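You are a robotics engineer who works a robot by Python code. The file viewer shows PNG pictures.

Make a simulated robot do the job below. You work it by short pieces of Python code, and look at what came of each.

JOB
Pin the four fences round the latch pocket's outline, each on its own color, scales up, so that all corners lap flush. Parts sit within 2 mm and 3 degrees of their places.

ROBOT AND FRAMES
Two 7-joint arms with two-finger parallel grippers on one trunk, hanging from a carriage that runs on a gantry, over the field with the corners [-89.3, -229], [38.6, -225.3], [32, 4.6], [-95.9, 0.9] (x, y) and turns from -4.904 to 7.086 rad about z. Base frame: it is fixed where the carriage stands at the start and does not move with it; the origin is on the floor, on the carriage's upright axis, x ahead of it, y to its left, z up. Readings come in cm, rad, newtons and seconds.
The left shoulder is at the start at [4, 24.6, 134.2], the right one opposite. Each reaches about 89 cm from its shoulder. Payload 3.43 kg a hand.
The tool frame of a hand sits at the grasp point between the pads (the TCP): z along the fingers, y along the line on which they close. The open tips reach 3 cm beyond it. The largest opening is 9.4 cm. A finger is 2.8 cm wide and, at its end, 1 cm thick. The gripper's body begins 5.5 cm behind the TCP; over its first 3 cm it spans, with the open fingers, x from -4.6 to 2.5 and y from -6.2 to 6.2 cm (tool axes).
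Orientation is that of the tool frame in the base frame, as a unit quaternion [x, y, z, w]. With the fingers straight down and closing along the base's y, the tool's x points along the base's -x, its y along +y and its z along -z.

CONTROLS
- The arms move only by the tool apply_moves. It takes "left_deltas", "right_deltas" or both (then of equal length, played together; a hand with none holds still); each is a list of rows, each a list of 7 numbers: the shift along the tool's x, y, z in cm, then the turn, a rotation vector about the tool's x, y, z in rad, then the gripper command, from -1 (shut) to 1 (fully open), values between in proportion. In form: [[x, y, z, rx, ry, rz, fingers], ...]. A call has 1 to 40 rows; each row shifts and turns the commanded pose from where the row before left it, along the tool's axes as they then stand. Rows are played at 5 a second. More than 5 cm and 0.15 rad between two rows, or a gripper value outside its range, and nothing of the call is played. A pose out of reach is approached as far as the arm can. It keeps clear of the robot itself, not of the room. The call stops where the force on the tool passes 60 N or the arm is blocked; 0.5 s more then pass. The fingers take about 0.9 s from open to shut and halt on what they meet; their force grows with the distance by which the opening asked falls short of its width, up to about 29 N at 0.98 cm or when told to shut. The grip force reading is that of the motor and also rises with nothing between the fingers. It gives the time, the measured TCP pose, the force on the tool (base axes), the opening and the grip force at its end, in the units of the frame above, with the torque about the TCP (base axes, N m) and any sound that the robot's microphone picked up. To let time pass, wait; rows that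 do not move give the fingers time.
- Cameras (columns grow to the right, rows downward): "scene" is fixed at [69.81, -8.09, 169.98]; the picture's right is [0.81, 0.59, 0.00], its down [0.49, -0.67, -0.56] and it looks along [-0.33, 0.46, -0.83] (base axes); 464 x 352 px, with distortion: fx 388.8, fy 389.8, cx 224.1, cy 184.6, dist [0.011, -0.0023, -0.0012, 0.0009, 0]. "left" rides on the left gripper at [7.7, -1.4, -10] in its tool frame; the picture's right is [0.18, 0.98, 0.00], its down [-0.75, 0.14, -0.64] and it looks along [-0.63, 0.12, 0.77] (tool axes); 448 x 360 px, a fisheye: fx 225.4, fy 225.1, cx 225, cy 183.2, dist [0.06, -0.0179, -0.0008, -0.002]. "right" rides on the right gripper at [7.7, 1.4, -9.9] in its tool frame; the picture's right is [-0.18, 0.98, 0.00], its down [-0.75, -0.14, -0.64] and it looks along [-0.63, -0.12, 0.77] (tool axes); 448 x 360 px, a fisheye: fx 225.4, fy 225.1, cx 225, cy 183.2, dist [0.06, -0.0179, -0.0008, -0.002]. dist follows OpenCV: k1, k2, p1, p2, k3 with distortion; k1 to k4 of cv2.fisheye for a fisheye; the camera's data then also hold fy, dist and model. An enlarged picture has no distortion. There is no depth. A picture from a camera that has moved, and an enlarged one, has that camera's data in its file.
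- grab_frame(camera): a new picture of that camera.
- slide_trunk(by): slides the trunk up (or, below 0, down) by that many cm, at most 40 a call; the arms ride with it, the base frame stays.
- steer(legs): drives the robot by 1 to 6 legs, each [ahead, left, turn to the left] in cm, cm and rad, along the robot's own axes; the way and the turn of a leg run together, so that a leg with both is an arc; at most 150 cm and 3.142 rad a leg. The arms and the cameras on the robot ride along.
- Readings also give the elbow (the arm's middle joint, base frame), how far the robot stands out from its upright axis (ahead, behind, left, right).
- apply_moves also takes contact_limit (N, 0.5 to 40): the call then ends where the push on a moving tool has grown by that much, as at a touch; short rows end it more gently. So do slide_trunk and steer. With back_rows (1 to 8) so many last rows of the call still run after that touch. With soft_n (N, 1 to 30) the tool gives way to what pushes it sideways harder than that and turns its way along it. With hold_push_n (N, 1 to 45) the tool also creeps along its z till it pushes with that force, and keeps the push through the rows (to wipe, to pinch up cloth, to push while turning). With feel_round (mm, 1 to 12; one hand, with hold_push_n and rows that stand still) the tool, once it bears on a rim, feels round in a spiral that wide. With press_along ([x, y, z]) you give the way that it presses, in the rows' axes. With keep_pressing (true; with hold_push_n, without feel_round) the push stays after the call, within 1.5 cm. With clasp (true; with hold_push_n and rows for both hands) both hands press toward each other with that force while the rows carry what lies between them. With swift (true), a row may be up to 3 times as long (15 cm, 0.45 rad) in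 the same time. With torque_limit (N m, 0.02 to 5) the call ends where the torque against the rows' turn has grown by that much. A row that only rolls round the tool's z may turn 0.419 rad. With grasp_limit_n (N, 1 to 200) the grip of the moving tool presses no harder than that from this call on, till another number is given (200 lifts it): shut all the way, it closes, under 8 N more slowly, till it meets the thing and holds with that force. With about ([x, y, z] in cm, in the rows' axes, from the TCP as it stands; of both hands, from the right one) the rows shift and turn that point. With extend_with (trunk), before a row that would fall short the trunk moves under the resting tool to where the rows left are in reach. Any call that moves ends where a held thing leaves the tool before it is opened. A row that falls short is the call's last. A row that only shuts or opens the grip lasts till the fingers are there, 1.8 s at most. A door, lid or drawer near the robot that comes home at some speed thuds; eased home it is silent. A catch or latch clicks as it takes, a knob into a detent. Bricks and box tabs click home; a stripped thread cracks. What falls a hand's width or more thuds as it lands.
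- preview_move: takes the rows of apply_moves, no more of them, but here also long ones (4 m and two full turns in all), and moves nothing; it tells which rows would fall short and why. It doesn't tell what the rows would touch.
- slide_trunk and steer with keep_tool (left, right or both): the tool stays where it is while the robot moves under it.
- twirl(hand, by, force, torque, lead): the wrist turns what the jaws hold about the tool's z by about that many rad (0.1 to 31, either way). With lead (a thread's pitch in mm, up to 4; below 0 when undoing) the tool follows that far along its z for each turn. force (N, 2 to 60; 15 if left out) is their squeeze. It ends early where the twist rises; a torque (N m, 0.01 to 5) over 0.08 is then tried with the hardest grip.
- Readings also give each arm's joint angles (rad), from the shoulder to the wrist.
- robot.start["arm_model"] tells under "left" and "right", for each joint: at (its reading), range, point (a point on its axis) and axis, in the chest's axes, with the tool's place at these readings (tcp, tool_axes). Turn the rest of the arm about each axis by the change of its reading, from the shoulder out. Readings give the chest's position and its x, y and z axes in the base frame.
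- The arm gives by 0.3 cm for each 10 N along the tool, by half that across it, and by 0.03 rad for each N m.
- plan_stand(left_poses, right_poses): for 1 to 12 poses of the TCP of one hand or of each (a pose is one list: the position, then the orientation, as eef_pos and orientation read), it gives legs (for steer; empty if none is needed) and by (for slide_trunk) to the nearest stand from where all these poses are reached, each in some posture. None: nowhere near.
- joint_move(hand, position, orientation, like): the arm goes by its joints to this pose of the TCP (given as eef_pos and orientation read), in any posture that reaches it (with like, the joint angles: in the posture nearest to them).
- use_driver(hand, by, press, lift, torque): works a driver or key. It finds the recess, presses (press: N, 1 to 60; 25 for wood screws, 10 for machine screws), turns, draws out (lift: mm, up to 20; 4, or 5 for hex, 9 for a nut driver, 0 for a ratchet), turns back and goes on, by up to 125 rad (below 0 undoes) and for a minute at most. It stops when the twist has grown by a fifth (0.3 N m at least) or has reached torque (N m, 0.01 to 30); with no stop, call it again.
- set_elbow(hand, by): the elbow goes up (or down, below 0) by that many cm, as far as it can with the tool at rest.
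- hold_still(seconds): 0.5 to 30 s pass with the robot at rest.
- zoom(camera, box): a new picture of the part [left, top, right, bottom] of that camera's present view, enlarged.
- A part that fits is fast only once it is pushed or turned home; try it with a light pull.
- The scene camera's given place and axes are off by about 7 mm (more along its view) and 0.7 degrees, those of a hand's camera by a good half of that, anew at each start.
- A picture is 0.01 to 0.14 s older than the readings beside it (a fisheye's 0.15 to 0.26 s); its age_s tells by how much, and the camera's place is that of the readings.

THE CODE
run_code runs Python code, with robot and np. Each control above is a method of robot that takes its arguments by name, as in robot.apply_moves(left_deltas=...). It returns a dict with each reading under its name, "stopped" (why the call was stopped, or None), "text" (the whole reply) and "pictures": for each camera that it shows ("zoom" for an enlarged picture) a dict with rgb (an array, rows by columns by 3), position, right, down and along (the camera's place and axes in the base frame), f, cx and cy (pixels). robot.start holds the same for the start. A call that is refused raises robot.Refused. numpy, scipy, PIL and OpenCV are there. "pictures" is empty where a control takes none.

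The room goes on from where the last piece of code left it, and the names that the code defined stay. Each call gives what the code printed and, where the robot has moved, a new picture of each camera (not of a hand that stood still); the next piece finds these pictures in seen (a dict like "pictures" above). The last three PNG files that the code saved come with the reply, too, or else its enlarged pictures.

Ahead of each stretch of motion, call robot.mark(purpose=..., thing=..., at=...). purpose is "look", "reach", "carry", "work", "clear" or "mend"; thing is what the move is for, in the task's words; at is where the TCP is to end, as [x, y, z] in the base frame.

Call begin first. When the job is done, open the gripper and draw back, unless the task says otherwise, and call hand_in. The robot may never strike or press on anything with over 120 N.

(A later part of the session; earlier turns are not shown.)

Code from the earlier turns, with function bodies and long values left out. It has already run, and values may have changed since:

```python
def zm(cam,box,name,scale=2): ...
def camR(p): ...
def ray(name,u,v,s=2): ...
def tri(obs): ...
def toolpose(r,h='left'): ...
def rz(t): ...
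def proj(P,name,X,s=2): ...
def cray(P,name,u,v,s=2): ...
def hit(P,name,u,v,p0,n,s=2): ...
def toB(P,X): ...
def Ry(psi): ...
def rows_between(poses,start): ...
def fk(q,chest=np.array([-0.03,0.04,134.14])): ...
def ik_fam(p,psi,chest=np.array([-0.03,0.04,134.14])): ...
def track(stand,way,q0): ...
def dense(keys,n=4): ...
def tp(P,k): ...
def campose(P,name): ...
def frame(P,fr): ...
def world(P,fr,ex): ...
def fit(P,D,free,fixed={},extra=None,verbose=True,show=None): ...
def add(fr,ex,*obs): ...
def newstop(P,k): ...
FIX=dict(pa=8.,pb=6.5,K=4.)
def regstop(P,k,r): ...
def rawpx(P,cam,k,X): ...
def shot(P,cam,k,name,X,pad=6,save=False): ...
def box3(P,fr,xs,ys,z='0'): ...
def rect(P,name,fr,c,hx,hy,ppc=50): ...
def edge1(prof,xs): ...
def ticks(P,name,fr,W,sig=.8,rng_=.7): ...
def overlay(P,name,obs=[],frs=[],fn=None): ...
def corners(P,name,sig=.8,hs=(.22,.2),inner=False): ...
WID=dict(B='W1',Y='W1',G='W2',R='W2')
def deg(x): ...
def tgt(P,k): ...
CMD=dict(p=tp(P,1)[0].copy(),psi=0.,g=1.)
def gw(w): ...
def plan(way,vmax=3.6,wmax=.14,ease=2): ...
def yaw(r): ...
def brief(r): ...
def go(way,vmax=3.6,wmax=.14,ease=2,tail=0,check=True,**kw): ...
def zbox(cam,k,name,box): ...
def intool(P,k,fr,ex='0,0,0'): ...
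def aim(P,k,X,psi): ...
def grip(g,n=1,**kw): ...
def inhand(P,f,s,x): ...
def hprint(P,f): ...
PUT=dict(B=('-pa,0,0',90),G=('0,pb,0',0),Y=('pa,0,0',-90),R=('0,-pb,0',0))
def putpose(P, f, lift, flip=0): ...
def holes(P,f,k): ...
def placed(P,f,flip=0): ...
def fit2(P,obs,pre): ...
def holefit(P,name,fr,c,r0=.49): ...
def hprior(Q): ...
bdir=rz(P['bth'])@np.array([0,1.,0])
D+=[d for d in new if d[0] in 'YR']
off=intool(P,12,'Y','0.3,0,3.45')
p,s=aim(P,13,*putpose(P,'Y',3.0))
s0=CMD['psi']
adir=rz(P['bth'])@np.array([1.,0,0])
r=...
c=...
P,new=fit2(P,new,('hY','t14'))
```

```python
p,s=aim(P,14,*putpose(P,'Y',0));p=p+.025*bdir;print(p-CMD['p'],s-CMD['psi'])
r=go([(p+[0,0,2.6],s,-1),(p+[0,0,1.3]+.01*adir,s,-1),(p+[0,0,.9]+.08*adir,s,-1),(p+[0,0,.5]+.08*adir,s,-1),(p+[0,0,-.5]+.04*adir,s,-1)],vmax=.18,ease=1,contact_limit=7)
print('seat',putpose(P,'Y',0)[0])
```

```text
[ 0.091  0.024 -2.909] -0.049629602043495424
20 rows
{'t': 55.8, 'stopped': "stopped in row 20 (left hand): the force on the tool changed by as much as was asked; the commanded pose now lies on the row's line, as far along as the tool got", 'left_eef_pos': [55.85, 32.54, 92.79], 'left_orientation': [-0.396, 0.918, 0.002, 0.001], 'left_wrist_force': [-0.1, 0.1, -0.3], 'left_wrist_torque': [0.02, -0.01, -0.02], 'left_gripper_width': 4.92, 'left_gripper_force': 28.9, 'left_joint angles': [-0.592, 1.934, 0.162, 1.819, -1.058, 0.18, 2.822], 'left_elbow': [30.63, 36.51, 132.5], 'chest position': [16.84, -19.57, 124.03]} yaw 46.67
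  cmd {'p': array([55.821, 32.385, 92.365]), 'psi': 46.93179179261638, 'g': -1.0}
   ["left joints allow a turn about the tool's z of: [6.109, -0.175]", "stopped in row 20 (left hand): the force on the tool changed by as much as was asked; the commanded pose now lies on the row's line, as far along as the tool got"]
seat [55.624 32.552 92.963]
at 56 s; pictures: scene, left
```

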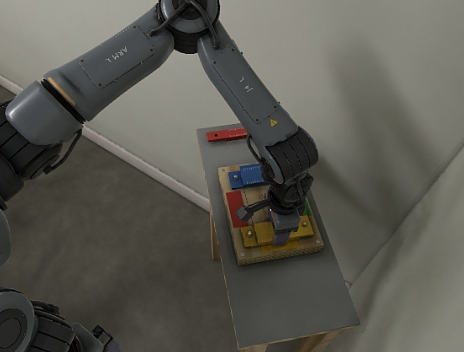

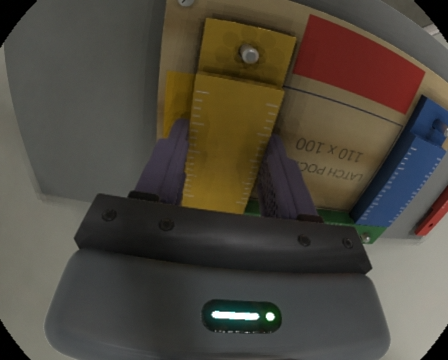

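```python
regstop(P,15,r);CMD['p'][2]=92.72
zbox('left',15,'l15_f',[155,5,325,215]);zbox('left',15,'l15_b',[290,5,448,235]);zbox('scene',15,'s15',[235,205,325,262]);zbox('scene',15,'s15r',[204,110,281,169])
new=[]
for n,fr,W in [('l15_f','hY15','W1'),('s15','hY15','W1'),('l15_b','pB','W1')]:
    t,dd=ticks(P,n,fr,W);print(n,fr,len(t),dd);new+=t
for n in ['l15_b','l15_f']:
    c=corners(P,n,hs=(.3,.22,.2));print(n,[d[1] for d in c]);new+=c
P,new=fit2(P,new,('hY','t15'));hprint(P,'Y');print(holes(P,'Y',15))
t,dd=ticks(P,'s15r','R','W2');print('red',len(t),dd)
for n in ['s15']: overlay(P,n,new,['hY15','board'])
overlay(P,'s15r',t,['R'])
```

```text
l15_f hY15 33 (np.float64(0.0), np.float64(0.0))
s15 hY15 17 (np.float64(0.06), np.float64(-0.18))
l15_b pB 34 (np.float64(0.08), np.float64(-0.22))
l15_b ['o1,-w1,0', '-i1,-w1,0', 'w2,-i2,0', 'w2,-o2,0', '-w2,-o2,0']
l15_f ['o1,-w1,0', 'w2,-i2,0', 'w2,-o2,0']
rms/sigma 0.2798081924156243
hYx -0.263(0.014), hYy -0.020(0.009), hYz 3.536(0.018), hYrx 0.003(0.005), hYry -0.002(0.004), hYrz -0.003(0.002), t15x -0.136(0.008), t15y 0.019(0.008), t15z 0.084(0.017), t15rx -0.001(0.001), t15ry 0.000(0.001), t15rz 0.002(0.001)
in hand [-0.263 -0.02   3.536] [ 0.181 -0.116 -0.149]
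[array([ 8.042,  6.555, -0.054]), array([ 8.058, -6.445, -0.064])]
red 20 (np.float64(0.0), np.float64(0.02))
at 56 s; pictures: s15_o.png, s15r_o.png
```

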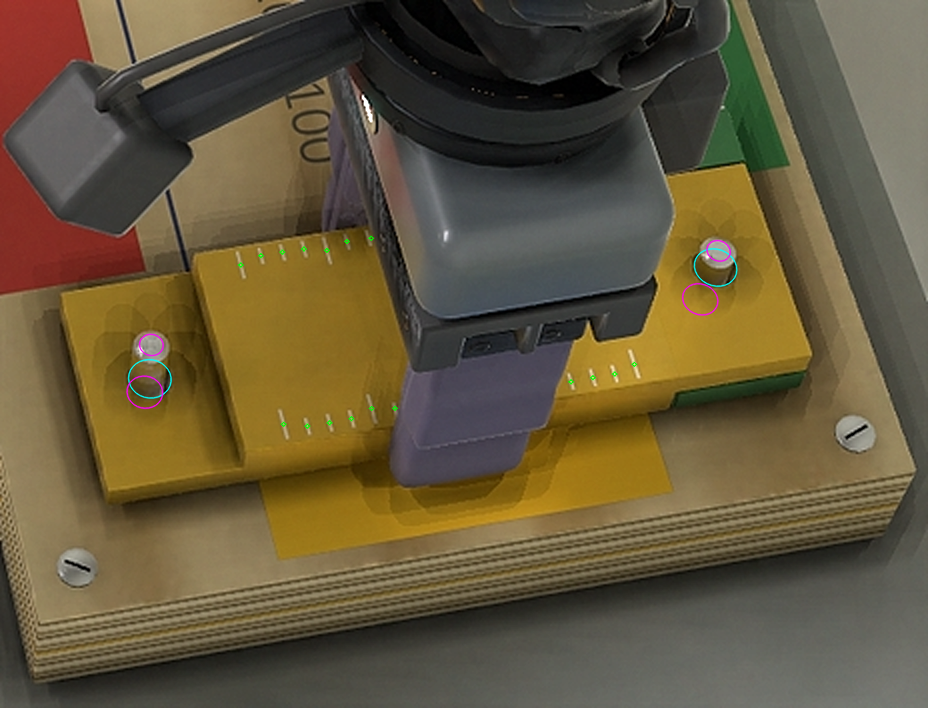

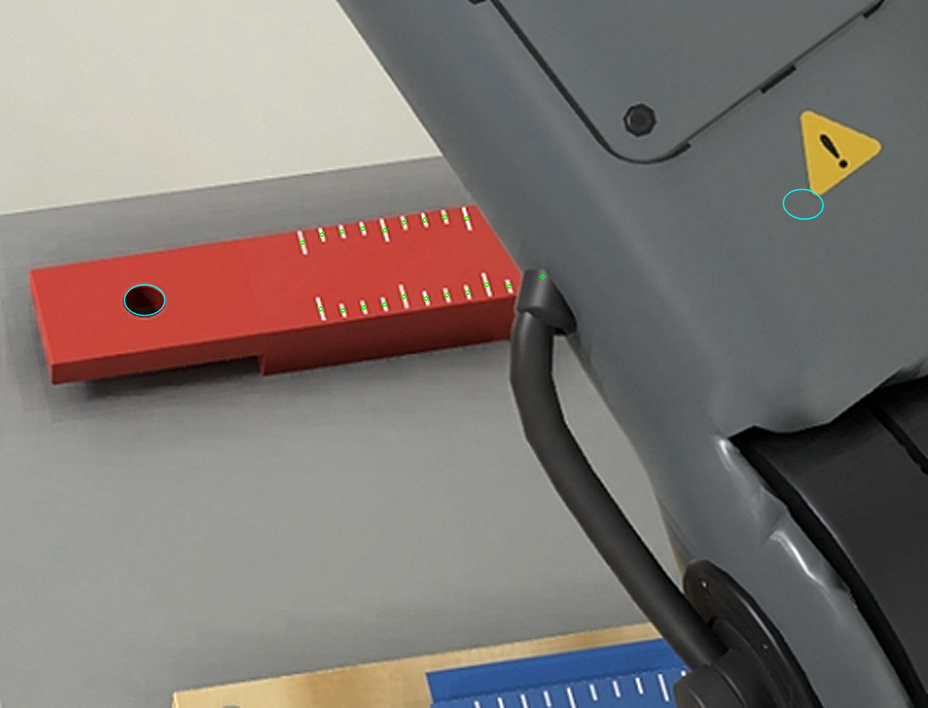

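```python
gR=world(P,'R','-0.5,0,3.45');psiR=deg(P['Rth']);c=CMD['p'].copy();s0=CMD['psi'];p=np.r_[gR[:2],93.0]
robot.mark(purpose='clear',thing='yellow fence',at=[55.7,32.5,97.5])
r=grip(gw(6.2))
robot.mark(purpose='reach',thing='red fence',at=[float(x) for x in gR])
r=go([(c+[0,0,3],s0,gw(6.2)),(np.r_[c[:2]+.12*(p-c)[:2],98.0],s0+.12*(psiR-s0),gw(6.2)),(np.r_[c[:2]+.8*(p-c)[:2],97.5],s0+.8*(psiR-s0),gw(4.8)),(p,psiR,gw(4.4))])
```

```text
{'t': 56.5, 'stopped': None, 'left_eef_pos': [55.85, 32.54, 92.79], 'left_orientation': [-0.396, 0.918, 0.002, 0.001], 'left_wrist_force': [-0.2, -0.5, -0.3], 'left_wrist_torque': [0.03, -0.01, -0.03], 'left_gripper_width': 6.21, 'left_gripper_force': 0.0, 'left_joint angles': [-0.592, 1.934, 0.162, 1.819, -1.058, 0.18, 2.822], 'left_elbow': [30.63, 36.51, 132.5], 'chest position': [16.83, -19.58, 124.03]} yaw 46.67
  cmd {'p': array([55.821, 32.385, 92.72 ]), 'psi': 46.93179179261638, 'g': 0.31914893617021267}
   ["left joints allow a turn about the tool's z of: [6.109, -0.175]"]
13 rows
{'t': 60.1, 'stopped': None, 'left_eef_pos': [30.63, 55.4, 93.4], 'left_orientation': [-0.4, 0.917, 0.0, 0.002], 'left_wrist_force': [-0.1, 0.4, -0.6], 'left_wrist_torque': [0.01, 0.0, -0.01], 'left_gripper_width': 4.4, 'left_gripper_force': 0.7, 'left_joint angles': [0.387, 2.089, -1.319, 1.578, -0.682, 0.469, 2.19], 'left_elbow': [16.65, 35.78, 137.36], 'chest position': [16.88, -19.54, 123.91]} yaw 47.13
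  cmd {'p': array([30.676, 55.347, 93.   ]), 'psi': 47.263283541776076, 'g': -0.06382978723404253}
   ["left joints allow a turn about the tool's z of: [6.109, -1.047]"]
at 60 s; pictures: scene, left
```

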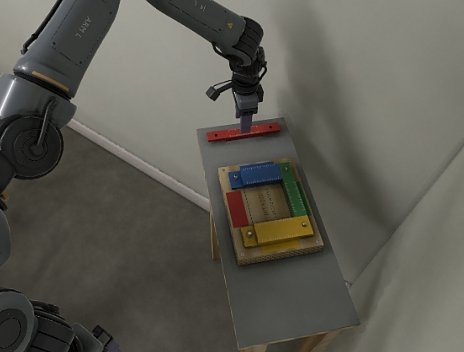

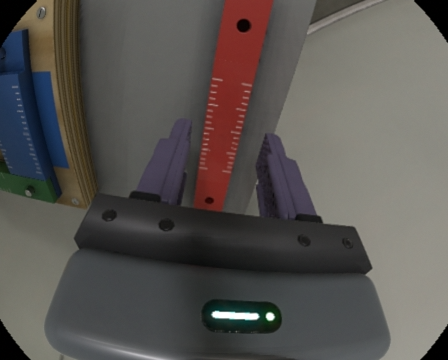

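```python
regstop(P,16,r);placed(P,'Y');FIX['pYz']=P['bz']-.04
zbox('left',16,'l16_f',[165,0,300,215]);zbox('scene',16,'s16',[235,205,325,262]);zbox('scene',16,'s16r',[204,110,284,169])
new=[]
for n,fr,W in [('l16_f','R','W2'),('s16r','R','W2'),('s16','pY','W1')]:
    t,dd=ticks(P,n,fr,W);print(n,fr,len(t),dd);new+=t
P,new=fit2(P,new,('t16','pY'))
print('yellow',[toB(P,world(P,'pY',f'{x},0,0')) for x in (-6.5,6.5)])
off=intool(P,16,'R','-0.5,0,3.45');print(off)
overlay(P,'l16_f',new,['R'])
if np.abs(off[0][:2]).max()<.4:
    p,s=aim(P,16,world(P,'R','-0.5,0,3.45'),deg(P['Rth']))
    r=go([(p+[0,0,2.2],s,CMD['g']),(p,s,CMD['g'])],vmax=.9,ease=1,contact_limit=8)
    if not r['stopped']: r=grip(-1)
```

```text
l16_f R 34 (np.float64(-0.02), np.float64(-0.14))
s16r R 27 (np.float64(0.0), np.float64(0.02))
s16 pY 34 (np.float64(-0.04), np.float64(0.08))
rms/sigma 0.19810267678314525
t16x -0.038(0.015), t16y 0.162(0.018), t16z -0.151(0.041), t16rx 0.000(0.002), t16ry 0.001(0.002), t16rz -0.002(0.002), pYx 55.913(0.006), pYy 32.740(0.007), pYth -2.326(0.002)
yellow [array([ 8.042,  6.549, -0.04 ]), array([ 8.075, -6.451, -0.04 ])]
(array([ 0.114, -0.204,  3.958]), -0.24184755338524339)
6 rows
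{'t': 62.2, 'stopped': None, 'left_eef_pos': [30.74, 55.3, 89.28], 'left_orientation': [-0.403, 0.915, 0.0, 0.002], 'left_wrist_force': [0.4, -1.2, 0.6], 'left_wrist_torque': [-0.01, 0.01, 0.01], 'left_gripper_width': 4.4, 'left_gripper_force': 0.0, 'left_joint angles': [0.4, 2.009, -1.374, 1.546, -0.635, 0.421, 2.206], 'left_elbow': [16.87, 36.92, 134.93], 'chest position': [16.87, -19.53, 123.91]} yaw 47.54
  cmd {'p': array([30.759, 55.132, 89.042]), 'psi': 47.50493100092609, 'g': -0.06382978723404253}
   ["left joints allow a turn about the tool's z of: [6.109, -0.873]"]
{'t': 63.4, 'stopped': None, 'left_eef_pos': [30.76, 55.28, 89.24], 'left_orientation': [-0.402, 0.915, -0.001, -0.001], 'left_wrist_force': [-0.1, -0.8, 0.7], 'left_wrist_torque': [0.04, -0.02, -0.04], 'left_gripper_width': 2.9, 'left_gripper_force': 29.0, 'left_joint angles': [0.394, 2.004, -1.365, 1.539, -0.646, 0.426, 2.203], 'left_elbow': [17.03, 37.03, 134.74], 'chest position': [16.88, -19.54, 123.91]} yaw 47.44
  cmd {'p': array([30.759, 55.132, 89.042]), 'psi': 47.50493100092609, 'g': -1.0}
   ["left joints allow a turn about the tool's z of: [6.109, -0.873]"]
at 63 s; pictures: scene, left, l16_f_o.png
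```

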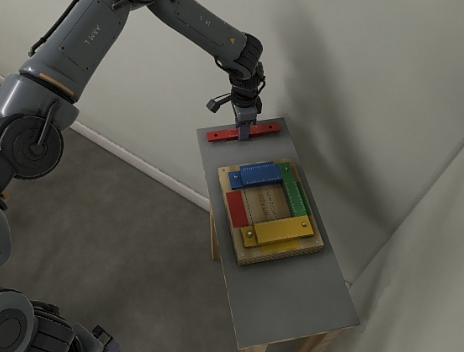

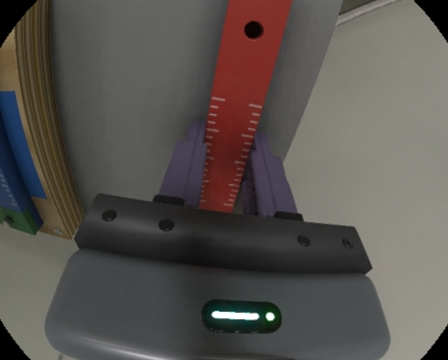

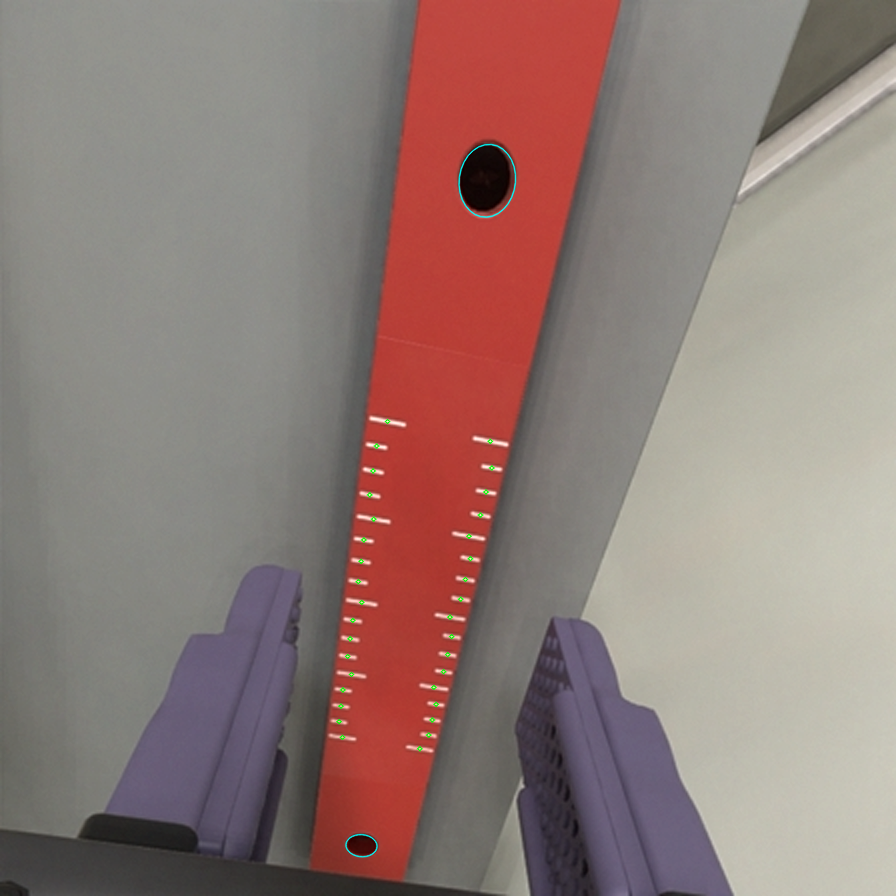

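```python
regstop(P,17,r);inhand(P,'R',-1.,-.5);P['hRz']=3.4
zbox('left',17,'l17_f',[165,0,305,215]);zbox('scene',17,'s17r',[204,110,284,169])
new=[]
for n,fr,W in [('l17_f','hR17','W2'),('s17r','hR17','W2')]:
    t,dd=ticks(P,n,fr,W);print(n,fr,len(t),dd);new+=t
e,uv=holefit(P,'l17_f','hR17',[-8,0,P['T']]);print(e);new.append(('hR17','-pa,0,T','l17_f',*uv,1.))
P,new=fit2(P,new,('hR','t17'));hprint(P,'R');overlay(P,'l17_f',new,['hR17'])
p,s=aim(P,17,*putpose(P,'R',2.4));c=CMD['p'].copy();s0=CMD['psi'];print(p,s)
if abs(s+43.4)<2:
    robot.mark(purpose='carry',thing='red fence',at=[float(x) for x in p-[0,0,2.4]])
    r=go([(c+[0,0,4],s0,-1),(np.r_[c[:2]+.15*(p-c)[:2],97.8],s0+.1*(s-s0),-1),(np.r_[c[:2]+.9*(p-c)[:2],97.6],s0+.92*(s-s0),-1),(p,s,-1)],vmax=3.0)
```

```text
l17_f hR17 24 (np.float64(-0.02), np.float64(0.0))
s17r hR17 20 (np.float64(-0.02), np.float64(0.14))
[-0.067 -0.     0.491]
rms/sigma 0.2224545696111721
t17x -0.035(0.029), t17y 0.045(0.043), t17z 0.049(0.056), t17rx 0.000(0.002), t17ry -0.000(0.002), t17rz 0.000(0.002), hRx -0.436(0.013), hRy -0.019(0.013), hRz 3.327(0.020), hRrx 0.000(0.007), hRry -0.001(0.004), hRrz -0.001(0.002)
in hand [-0.436 -0.019  3.327] [ 0.011 -0.038 -0.071]
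[45.289 33.641 94.879] -43.294642756928226
16 rows
{'t': 67.1, 'stopped': None, 'left_eef_pos': [45.0, 33.71, 95.12], 'left_orientation': [0.369, 0.929, 0.0, 0.0], 'left_wrist_force': [0.7, -0.1, -0.8], 'left_wrist_torque': [-0.02, 0.04, -0.04], 'left_gripper_width': 2.9, 'left_gripper_force': 29.1, 'left_joint angles': [-0.031, 2.166, -0.616, 2.124, -0.738, 0.215, 1.278], 'left_elbow': [24.07, 34.15, 141.61], 'chest position': [16.98, -19.58, 124.08]} yaw -43.33
  cmd {'p': array([45.289, 33.641, 94.879]), 'psi': -43.294642756928226, 'g': -1.0}
   ["left joints allow a turn about the tool's z of: [4.363, -1.745]"]
at 67 s; pictures: scene, left, l17_f_o.png
```

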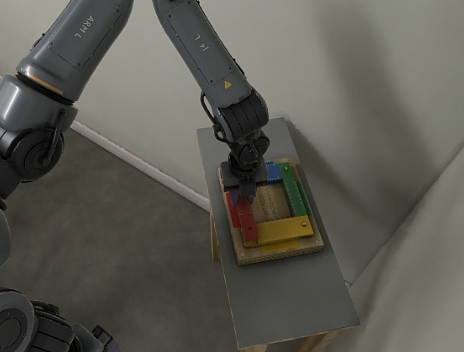

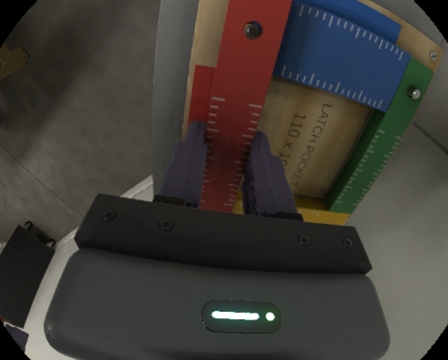

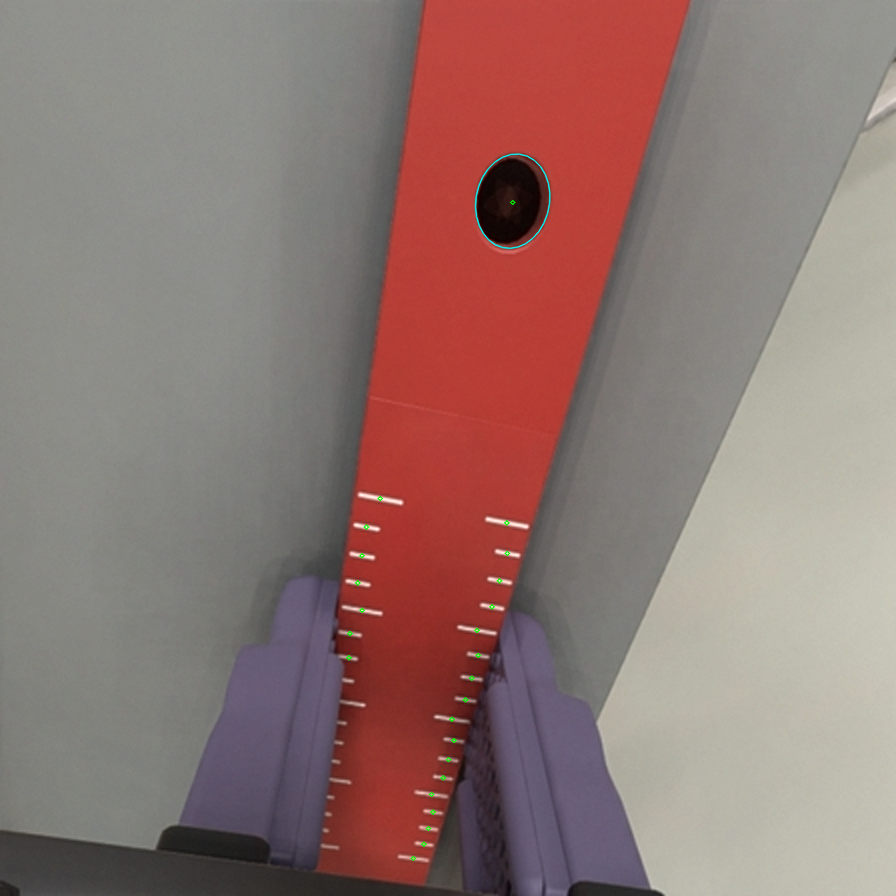

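```python
regstop(P,18,r)
zbox('left',18,'l18_f',[165,0,305,215]);zbox('left',18,'l18_b',[265,0,445,225]);zbox('scene',18,'s18',[215,190,292,249]);zbox('left',18,'l18_h',[228,5,278,55])
new=[]
for n,fr,W in [('l18_f','hR18','W2'),('s18','hR18','W2'),('l18_b','pB','W1'),('l18_b','pG','W2')]:
    t,dd=ticks(P,n,fr,W);print(n,fr,len(t),dd);new+=t
for n in ['l18_b','l18_f']:
    c=corners(P,n,hs=(.3,.22,.2));print(n,[d[1] for d in c]);new+=c
P,new=fit2(P,new,('hR','t18'))
for n,x in [('l18_h',-8),('s18',8)]:
    e,uv=holefit(P,n,'hR18',[x,0,P['T']]);print(n,x,e);new.append(('hR18',f'{x},0,T',n,*uv,1.5 if n=='l18_h' else .6))
P,new=fit2(P,new,('hR','t18'))
hprint(P,'R');print(holes(P,'R',18))
for n in ['l18_h','l18_b','s18']: overlay(P,n,new,['hR18','board'])
```

```text
l18_f hR18 23 (np.float64(0.0), np.float64(0.0))
s18 hR18 17 (np.float64(0.08), np.float64(0.14))
l18_b pB 34 (np.float64(-0.14), np.float64(-0.02))
l18_b pG 34 (np.float64(0.04), np.float64(-0.14))
l18_b ['-o1,w1,0', '-o1,-w1,0', '-w2,-o2,0']
l18_f ['-w2,-o2,0']
rms/sigma 0.14376528238905728
hRx -0.504(0.018), hRy -0.003(0.013), hRz 3.421(0.019), hRrx 0.002(0.007), hRry -0.009(0.006), hRrz -0.002(0.002), t18x 0.090(0.010), t18y 0.119(0.009), t18z -0.000(0.020), t18rx 0.000(0.001), t18ry 0.000(0.001), t18rz 0.001(0.001)
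l18_h -8 [-0.046 -0.019  0.483]
s18 8 [ 0.015 -0.01   0.48 ]
rms/sigma 0.2935849380662872
hRx -0.453(0.010), hRy -0.012(0.013), hRz 3.372(0.016), hRrx 0.003(0.007), hRry -0.002(0.004), hRrz 0.000(0.001), t18x 0.105(0.009), t18y 0.105(0.010), t18z -0.044(0.018), t18rx 0.003(0.001), t18ry 0.001(0.001), t18rz 0.001(0.001)
in hand [-0.453 -0.012  3.372] [ 0.193 -0.095  0.016]
[array([-8.087, -6.626,  2.313]), array([ 7.913, -6.577,  2.295])]
at 67 s; pictures: l18_h_o.png, l18_b_o.png, s18_o.png
```

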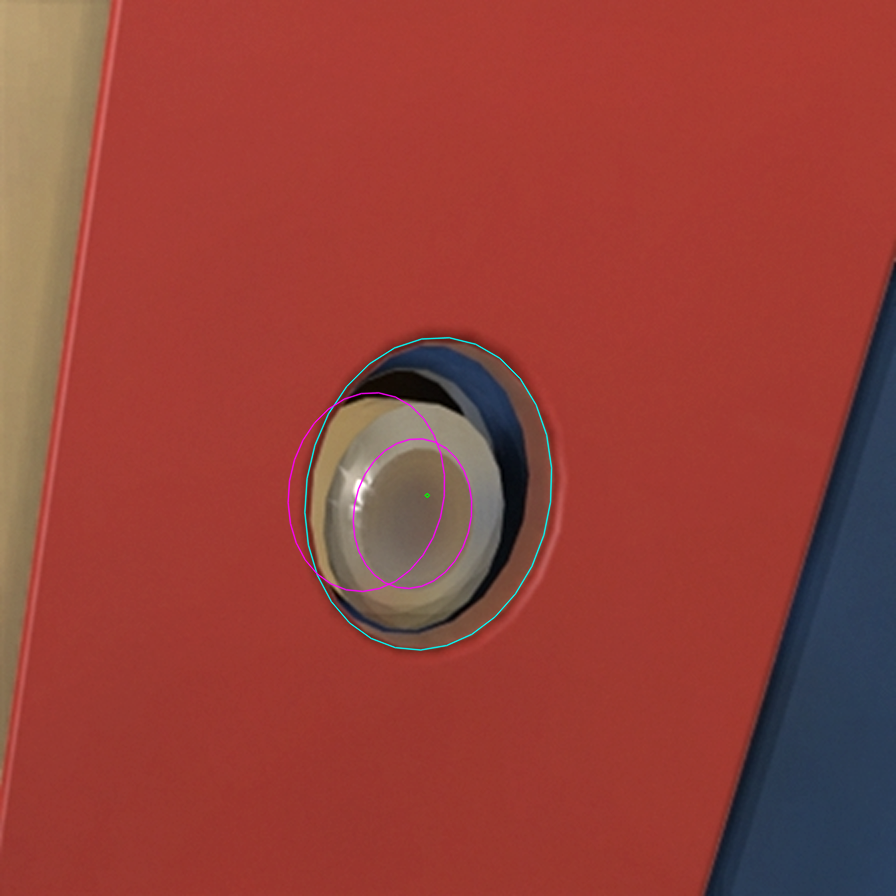

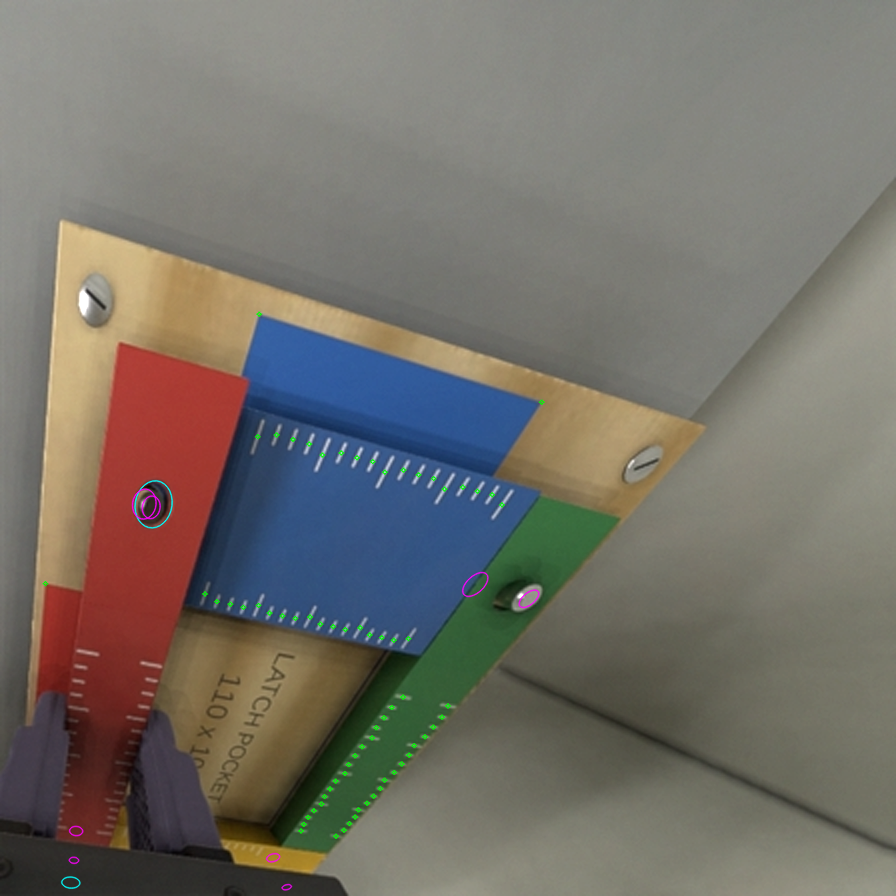

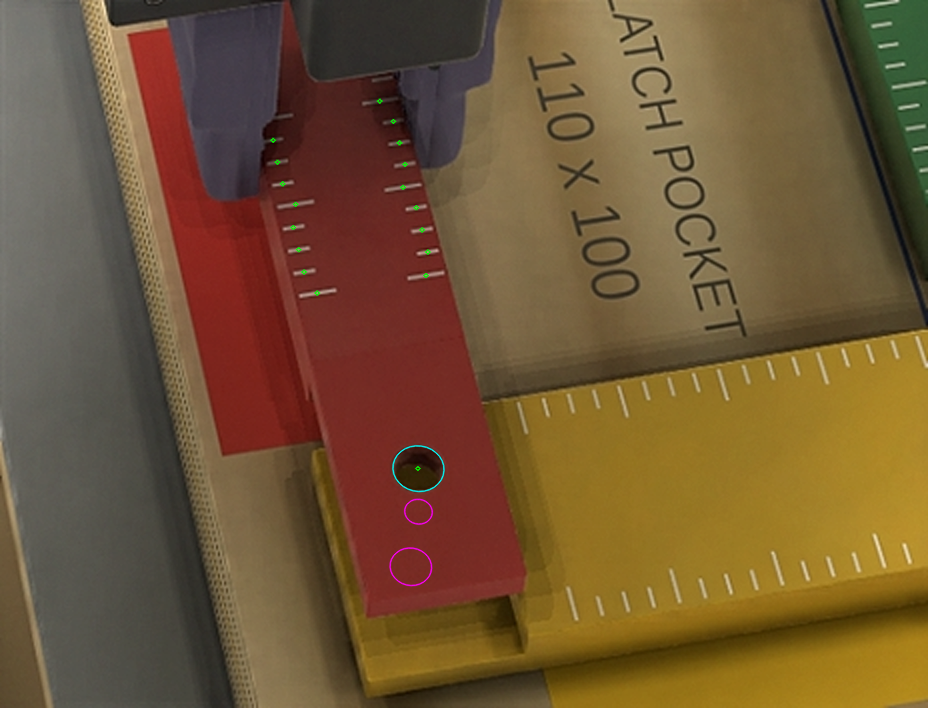

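```python
p,s=aim(P,18,*putpose(P,'R',0));p=p-.03*bdir;print(p-CMD['p'],s-CMD['psi'])
r=go([(p+[0,0,2.05],s,-1),(p+[0,0,1.2],s,-1),(p+[0,0,-.55],s,-1)],vmax=.17,ease=1,contact_limit=7)
print('seat',putpose(P,'R',0)[0])
```

```text
[ 0.111  0.005 -2.305] -0.17351487546983435
18 rows
{'t': 71.1, 'stopped': "stopped in row 18 (left hand): the force on the tool changed by as much as was asked; the commanded pose now lies on the row's line, as far along as the tool got", 'left_eef_pos': [45.29, 33.77, 92.8], 'left_orientation': [0.371, 0.929, -0.001, -0.001], 'left_wrist_force': [-0.1, -0.2, 0.1], 'left_wrist_torque': [0.05, 0.07, 0.05], 'left_gripper_width': 2.9, 'left_gripper_force': 29.7, 'left_joint angles': [-0.082, 2.107, -0.597, 2.093, -0.738, 0.168, 1.26], 'left_elbow': [24.66, 34.85, 139.7], 'chest position': [16.98, -19.58, 124.07]} yaw -43.54
  cmd {'p': array([45.399, 33.646, 92.024]), 'psi': -43.46815763239806, 'g': -1.0}
   ["left joints allow a turn about the tool's z of: [4.363, -1.745]", "stopped in row 18 (left hand): the force on the tool changed by as much as was asked; the commanded pose now lies on the row's line, as far along as the tool got"]
seat [45.237 33.842 92.77 ]
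at 71 s; pictures: scene, left
```

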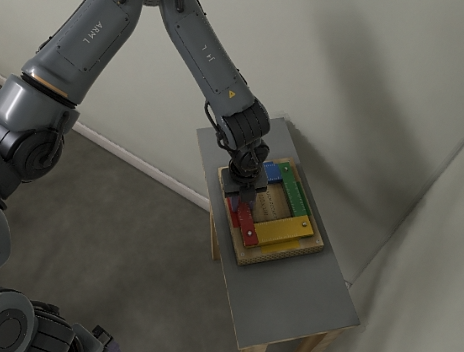

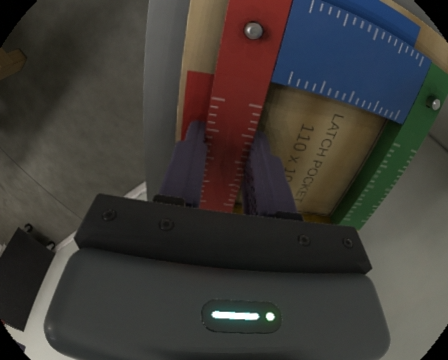

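```python
regstop(P,19,r);CMD['p'][2]=92.55
zbox('left',19,'l19_f',[165,0,305,215]);zbox('left',19,'l19_b',[265,0,448,230]);zbox('scene',19,'s19',[218,200,295,259])
new=[]
for n,fr,W in [('l19_f','hR19','W2'),('s19','hR19','W2'),('l19_b','pB','W1'),('l19_b','pG','W2')]:
    t,dd=ticks(P,n,fr,W);print(n,fr,len(t),dd);new+=t
for n in ['l19_b','l19_f']:
    c=corners(P,n,hs=(.3,.22,.2));print(n,[d[1] for d in c]);new+=c
P,new=fit2(P,new,('hR','t19'));hprint(P,'R');print(holes(P,'R',19))
for n in ['l19_b','s19']: overlay(P,n,[],[])
```

```text
l19_f hR19 23 (np.float64(0.02), np.float64(0.0))
s19 hR19 17 (np.float64(-0.06), np.float64(0.04))
l19_b pB 34 (np.float64(-0.06), np.float64(-0.1))
l19_b pG 34 (np.float64(0.12), np.float64(-0.04))
l19_b ['-o1,w1,0', '-o1,-w1,0', '-w2,-o2,0']
l19_f ['-w2,-o2,0']
rms/sigma 0.16418426461441027
hRx -0.473(0.017), hRy -0.015(0.013), hRz 3.383(0.017), hRrx 0.002(0.007), hRry -0.004(0.005), hRrz -0.003(0.002), t19x -0.030(0.008), t19y 0.124(0.007), t19z -0.052(0.017), t19rx 0.001(0.001), t19ry -0.001(0.001), t19rz -0.001(0.001)
in hand [-0.473 -0.015  3.383] [ 0.089 -0.219 -0.156]
[array([-8.003, -6.409, -0.056]), array([ 7.997, -6.502, -0.011])]
at 71 s; pictures: l19_b_o.png, s19_o.png
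```

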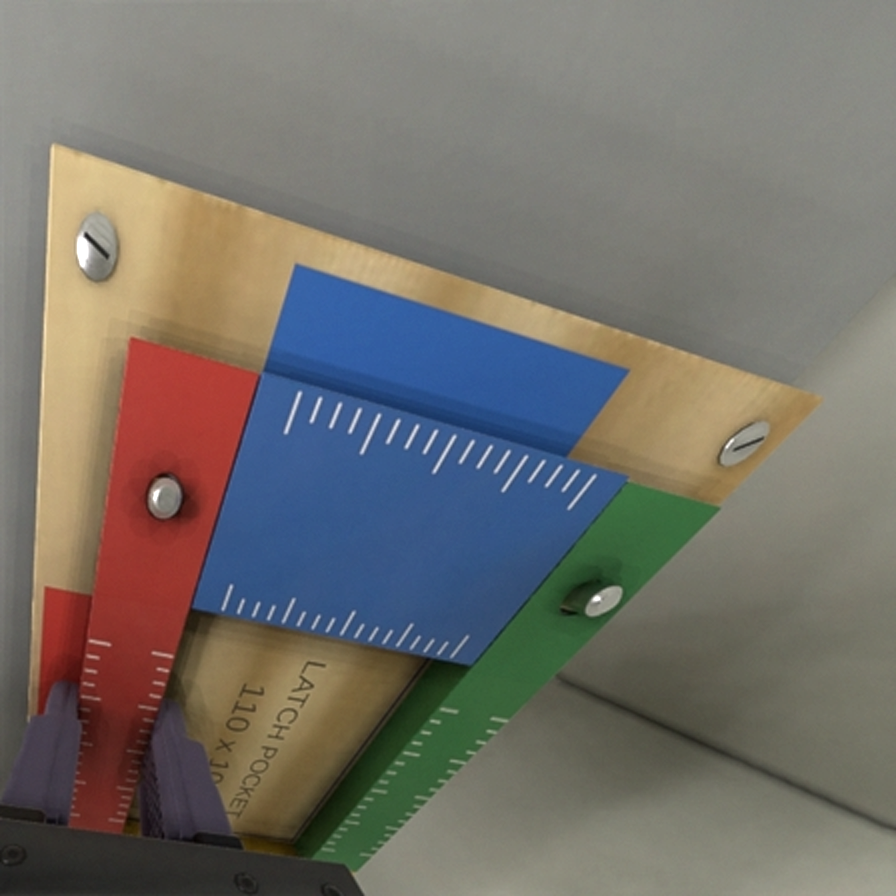

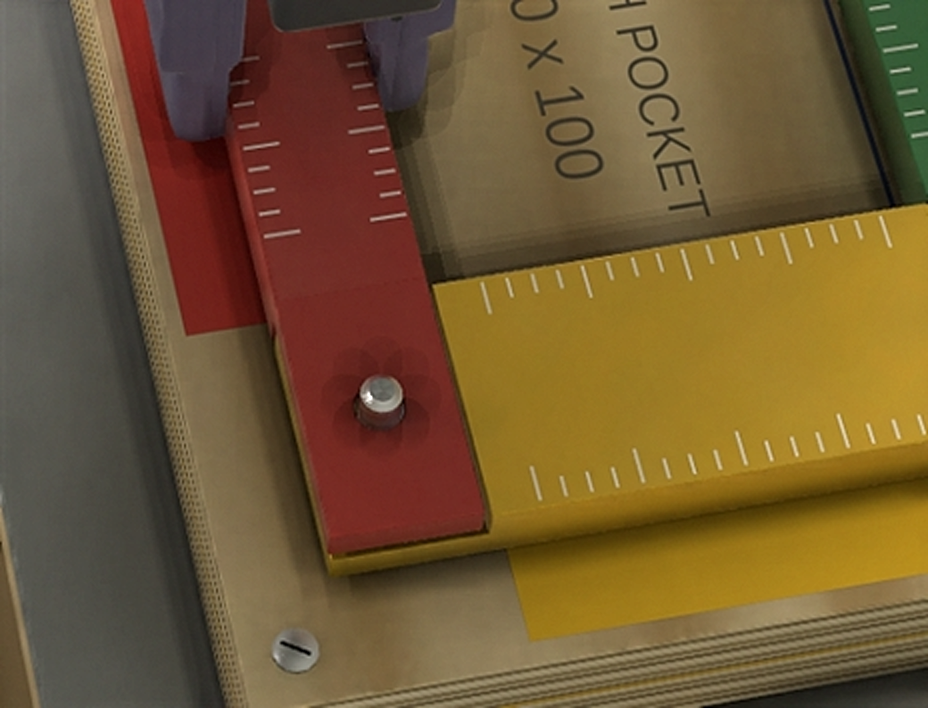

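```python
c=CMD['p'].copy();s0=CMD['psi'];e=np.array([35.,31.,108.])
robot.mark(purpose='clear',thing='red fence',at=[float(x) for x in e])
r=grip(gw(4.6))
r=go([(c+[0,0,3.5],s0,gw(4.6)),(c+[-1.2,-.3,7.5],s0,gw(6.5)),(e,s0,1.)])
```

```text
{'t': 71.9, 'stopped': None, 'left_eef_pos': [45.28, 33.76, 92.8], 'left_orientation': [0.371, 0.929, -0.001, -0.001], 'left_wrist_force': [-0.3, 0.4, -0.8], 'left_wrist_torque': [0.0, 0.03, 0.0], 'left_gripper_width': 4.59, 'left_gripper_force': 0.0, 'left_joint angles': [-0.082, 2.107, -0.597, 2.093, -0.738, 0.168, 1.26], 'left_elbow': [24.66, 34.85, 139.7], 'chest position': [16.97, -19.57, 124.08]} yaw -43.54
  cmd {'p': array([45.399, 33.646, 92.55 ]), 'psi': -43.46815763239806, 'g': -0.021276595744680993}
   ["left joints allow a turn about the tool's z of: [4.363, -1.745]"]
8 rows
{'t': 73.9, 'stopped': None, 'left_eef_pos': [34.92, 31.13, 108.2], 'left_orientation': [0.371, 0.929, 0.0, 0.002], 'left_wrist_force': [0.4, -0.4, 0.6], 'left_wrist_torque': [-0.01, -0.02, -0.02], 'left_gripper_width': 9.29, 'left_gripper_force': 0.2, 'left_joint angles': [0.721, 2.414, -0.831, 2.423, -1.145, 0.44, 1.154], 'left_elbow': [6.88, 29.25, 143.19], 'chest position': [16.98, -19.58, 124.13]} yaw -43.54
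  cmd {'p': array([ 35.,  31., 108.]), 'psi': -43.46815763239806, 'g': 1.0}
   ["left joints allow a turn about the tool's z of: [4.189, -1.745]"]
at 74 s; pictures: scene, left
```

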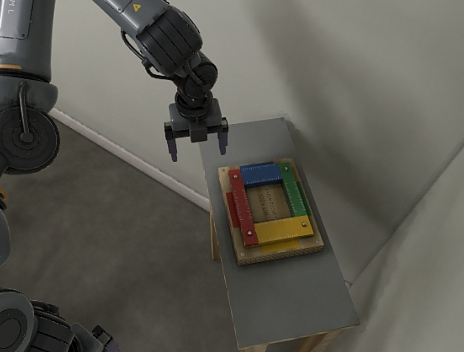

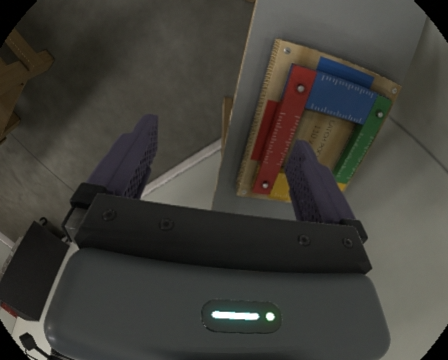

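```python
regstop(P,20,r);placed(P,'R')
for k in ['pBz','pGz','pYz']: FIX.pop(k,None)
zbox('left',20,'l20',[235,35,405,205]);zbox('scene',20,'s20',[205,152,335,268]);zbox('scene',20,'s20a',[220,152,310,221]);zbox('scene',20,'s20b',[228,192,322,262])
new=[]
for n in ['l20','s20','s20a','s20b']:
    for f in 'BGYR':
        t,dd=ticks(P,n,'p'+f,WID[f]);new+=t if len(t)>8 and max(map(abs,dd))<.3 else []
new+=corners(P,'l20',hs=(.3,.22,.2))
P,new=fit2(P,new,('t20','pB','pG','pY','pR'))
for f in 'BGYR':
    o=toB(P,world(P,'p'+f,'0,0,0'))-np.array(eval(PUT[f][0],{},P));print(f,'offset mm',o*10,'deg',round(deg(P[f'p{f}th']-P['bth'])-PUT[f][1],2))
overlay(P,'s20');overlay(P,'l20')
```

```text
rms/sigma 0.18934757303650288
pBx 44.243(0.007), pBy 43.822(0.012), pBz 89.364(0.019), pBth 0.811(0.002), pGx 54.583(0.006), pGy 42.972(0.015), pGz 89.374(0.024), pGth -0.757(0.002), pYx 55.897(0.025), pYy 32.761(0.073), pYz 89.343(0.142), pYth -2.326(0.002), t20x 0.044(0.031), t20y 0.076(0.032), t20z -0.105(0.042), t20rx 0.001(0.001), t20ry -0.000(0.002), t20rz -0.000(0.001), pRx 45.569(0.007), pRy 33.566(0.011), pRz 89.377(0.021), pRth -0.762(0.002)
B offset mm [-0.344  0.777 -0.34 ] deg -0.13
G offset mm [ 0.601  0.673 -0.248] deg 0.04
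Y offset mm [ 0.335  0.536 -0.555] deg 0.13
R offset mm [-0.224  0.403 -0.21 ] deg -0.21
at 74 s; pictures: s20_o.png, l20_o.png
```

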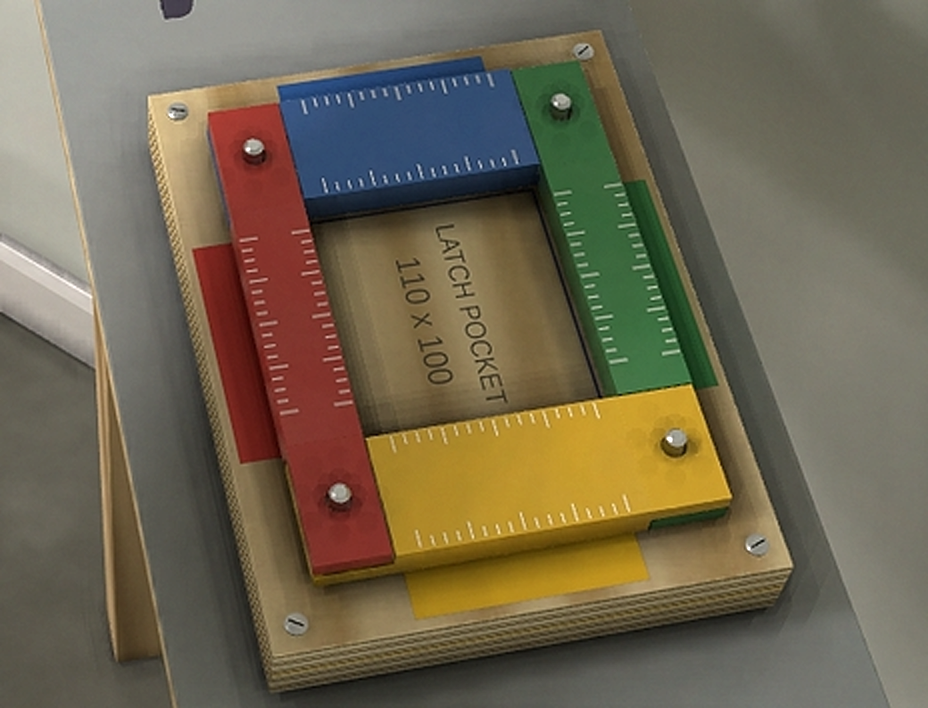

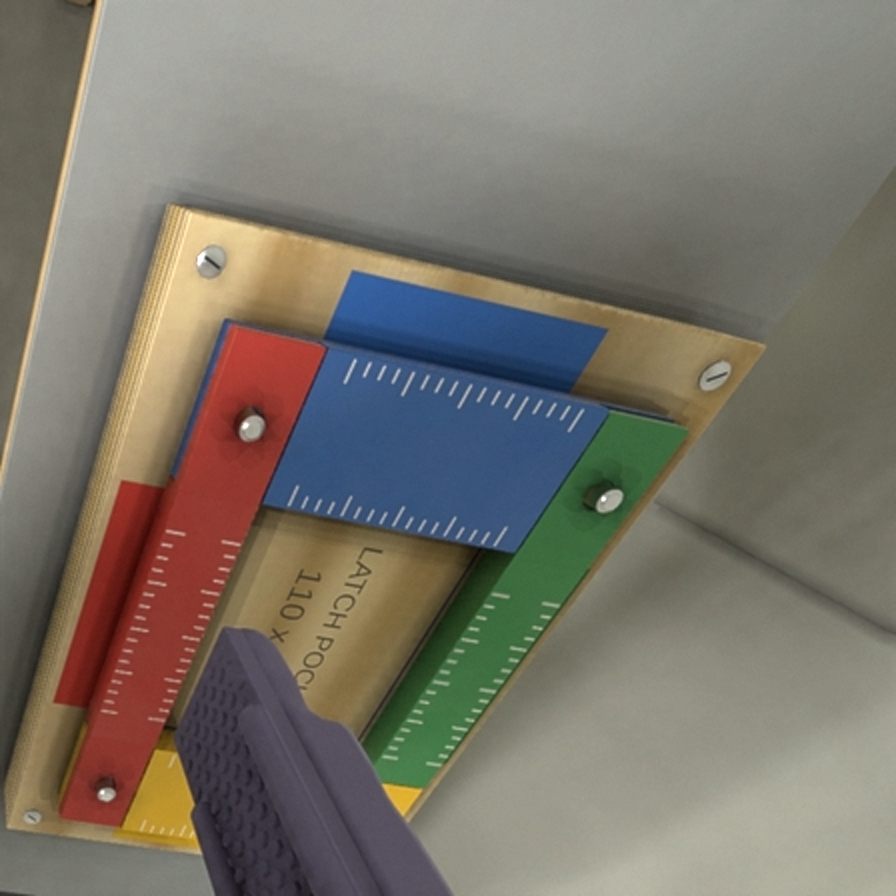

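Request:
hand_in()

```text
Handed in.
```

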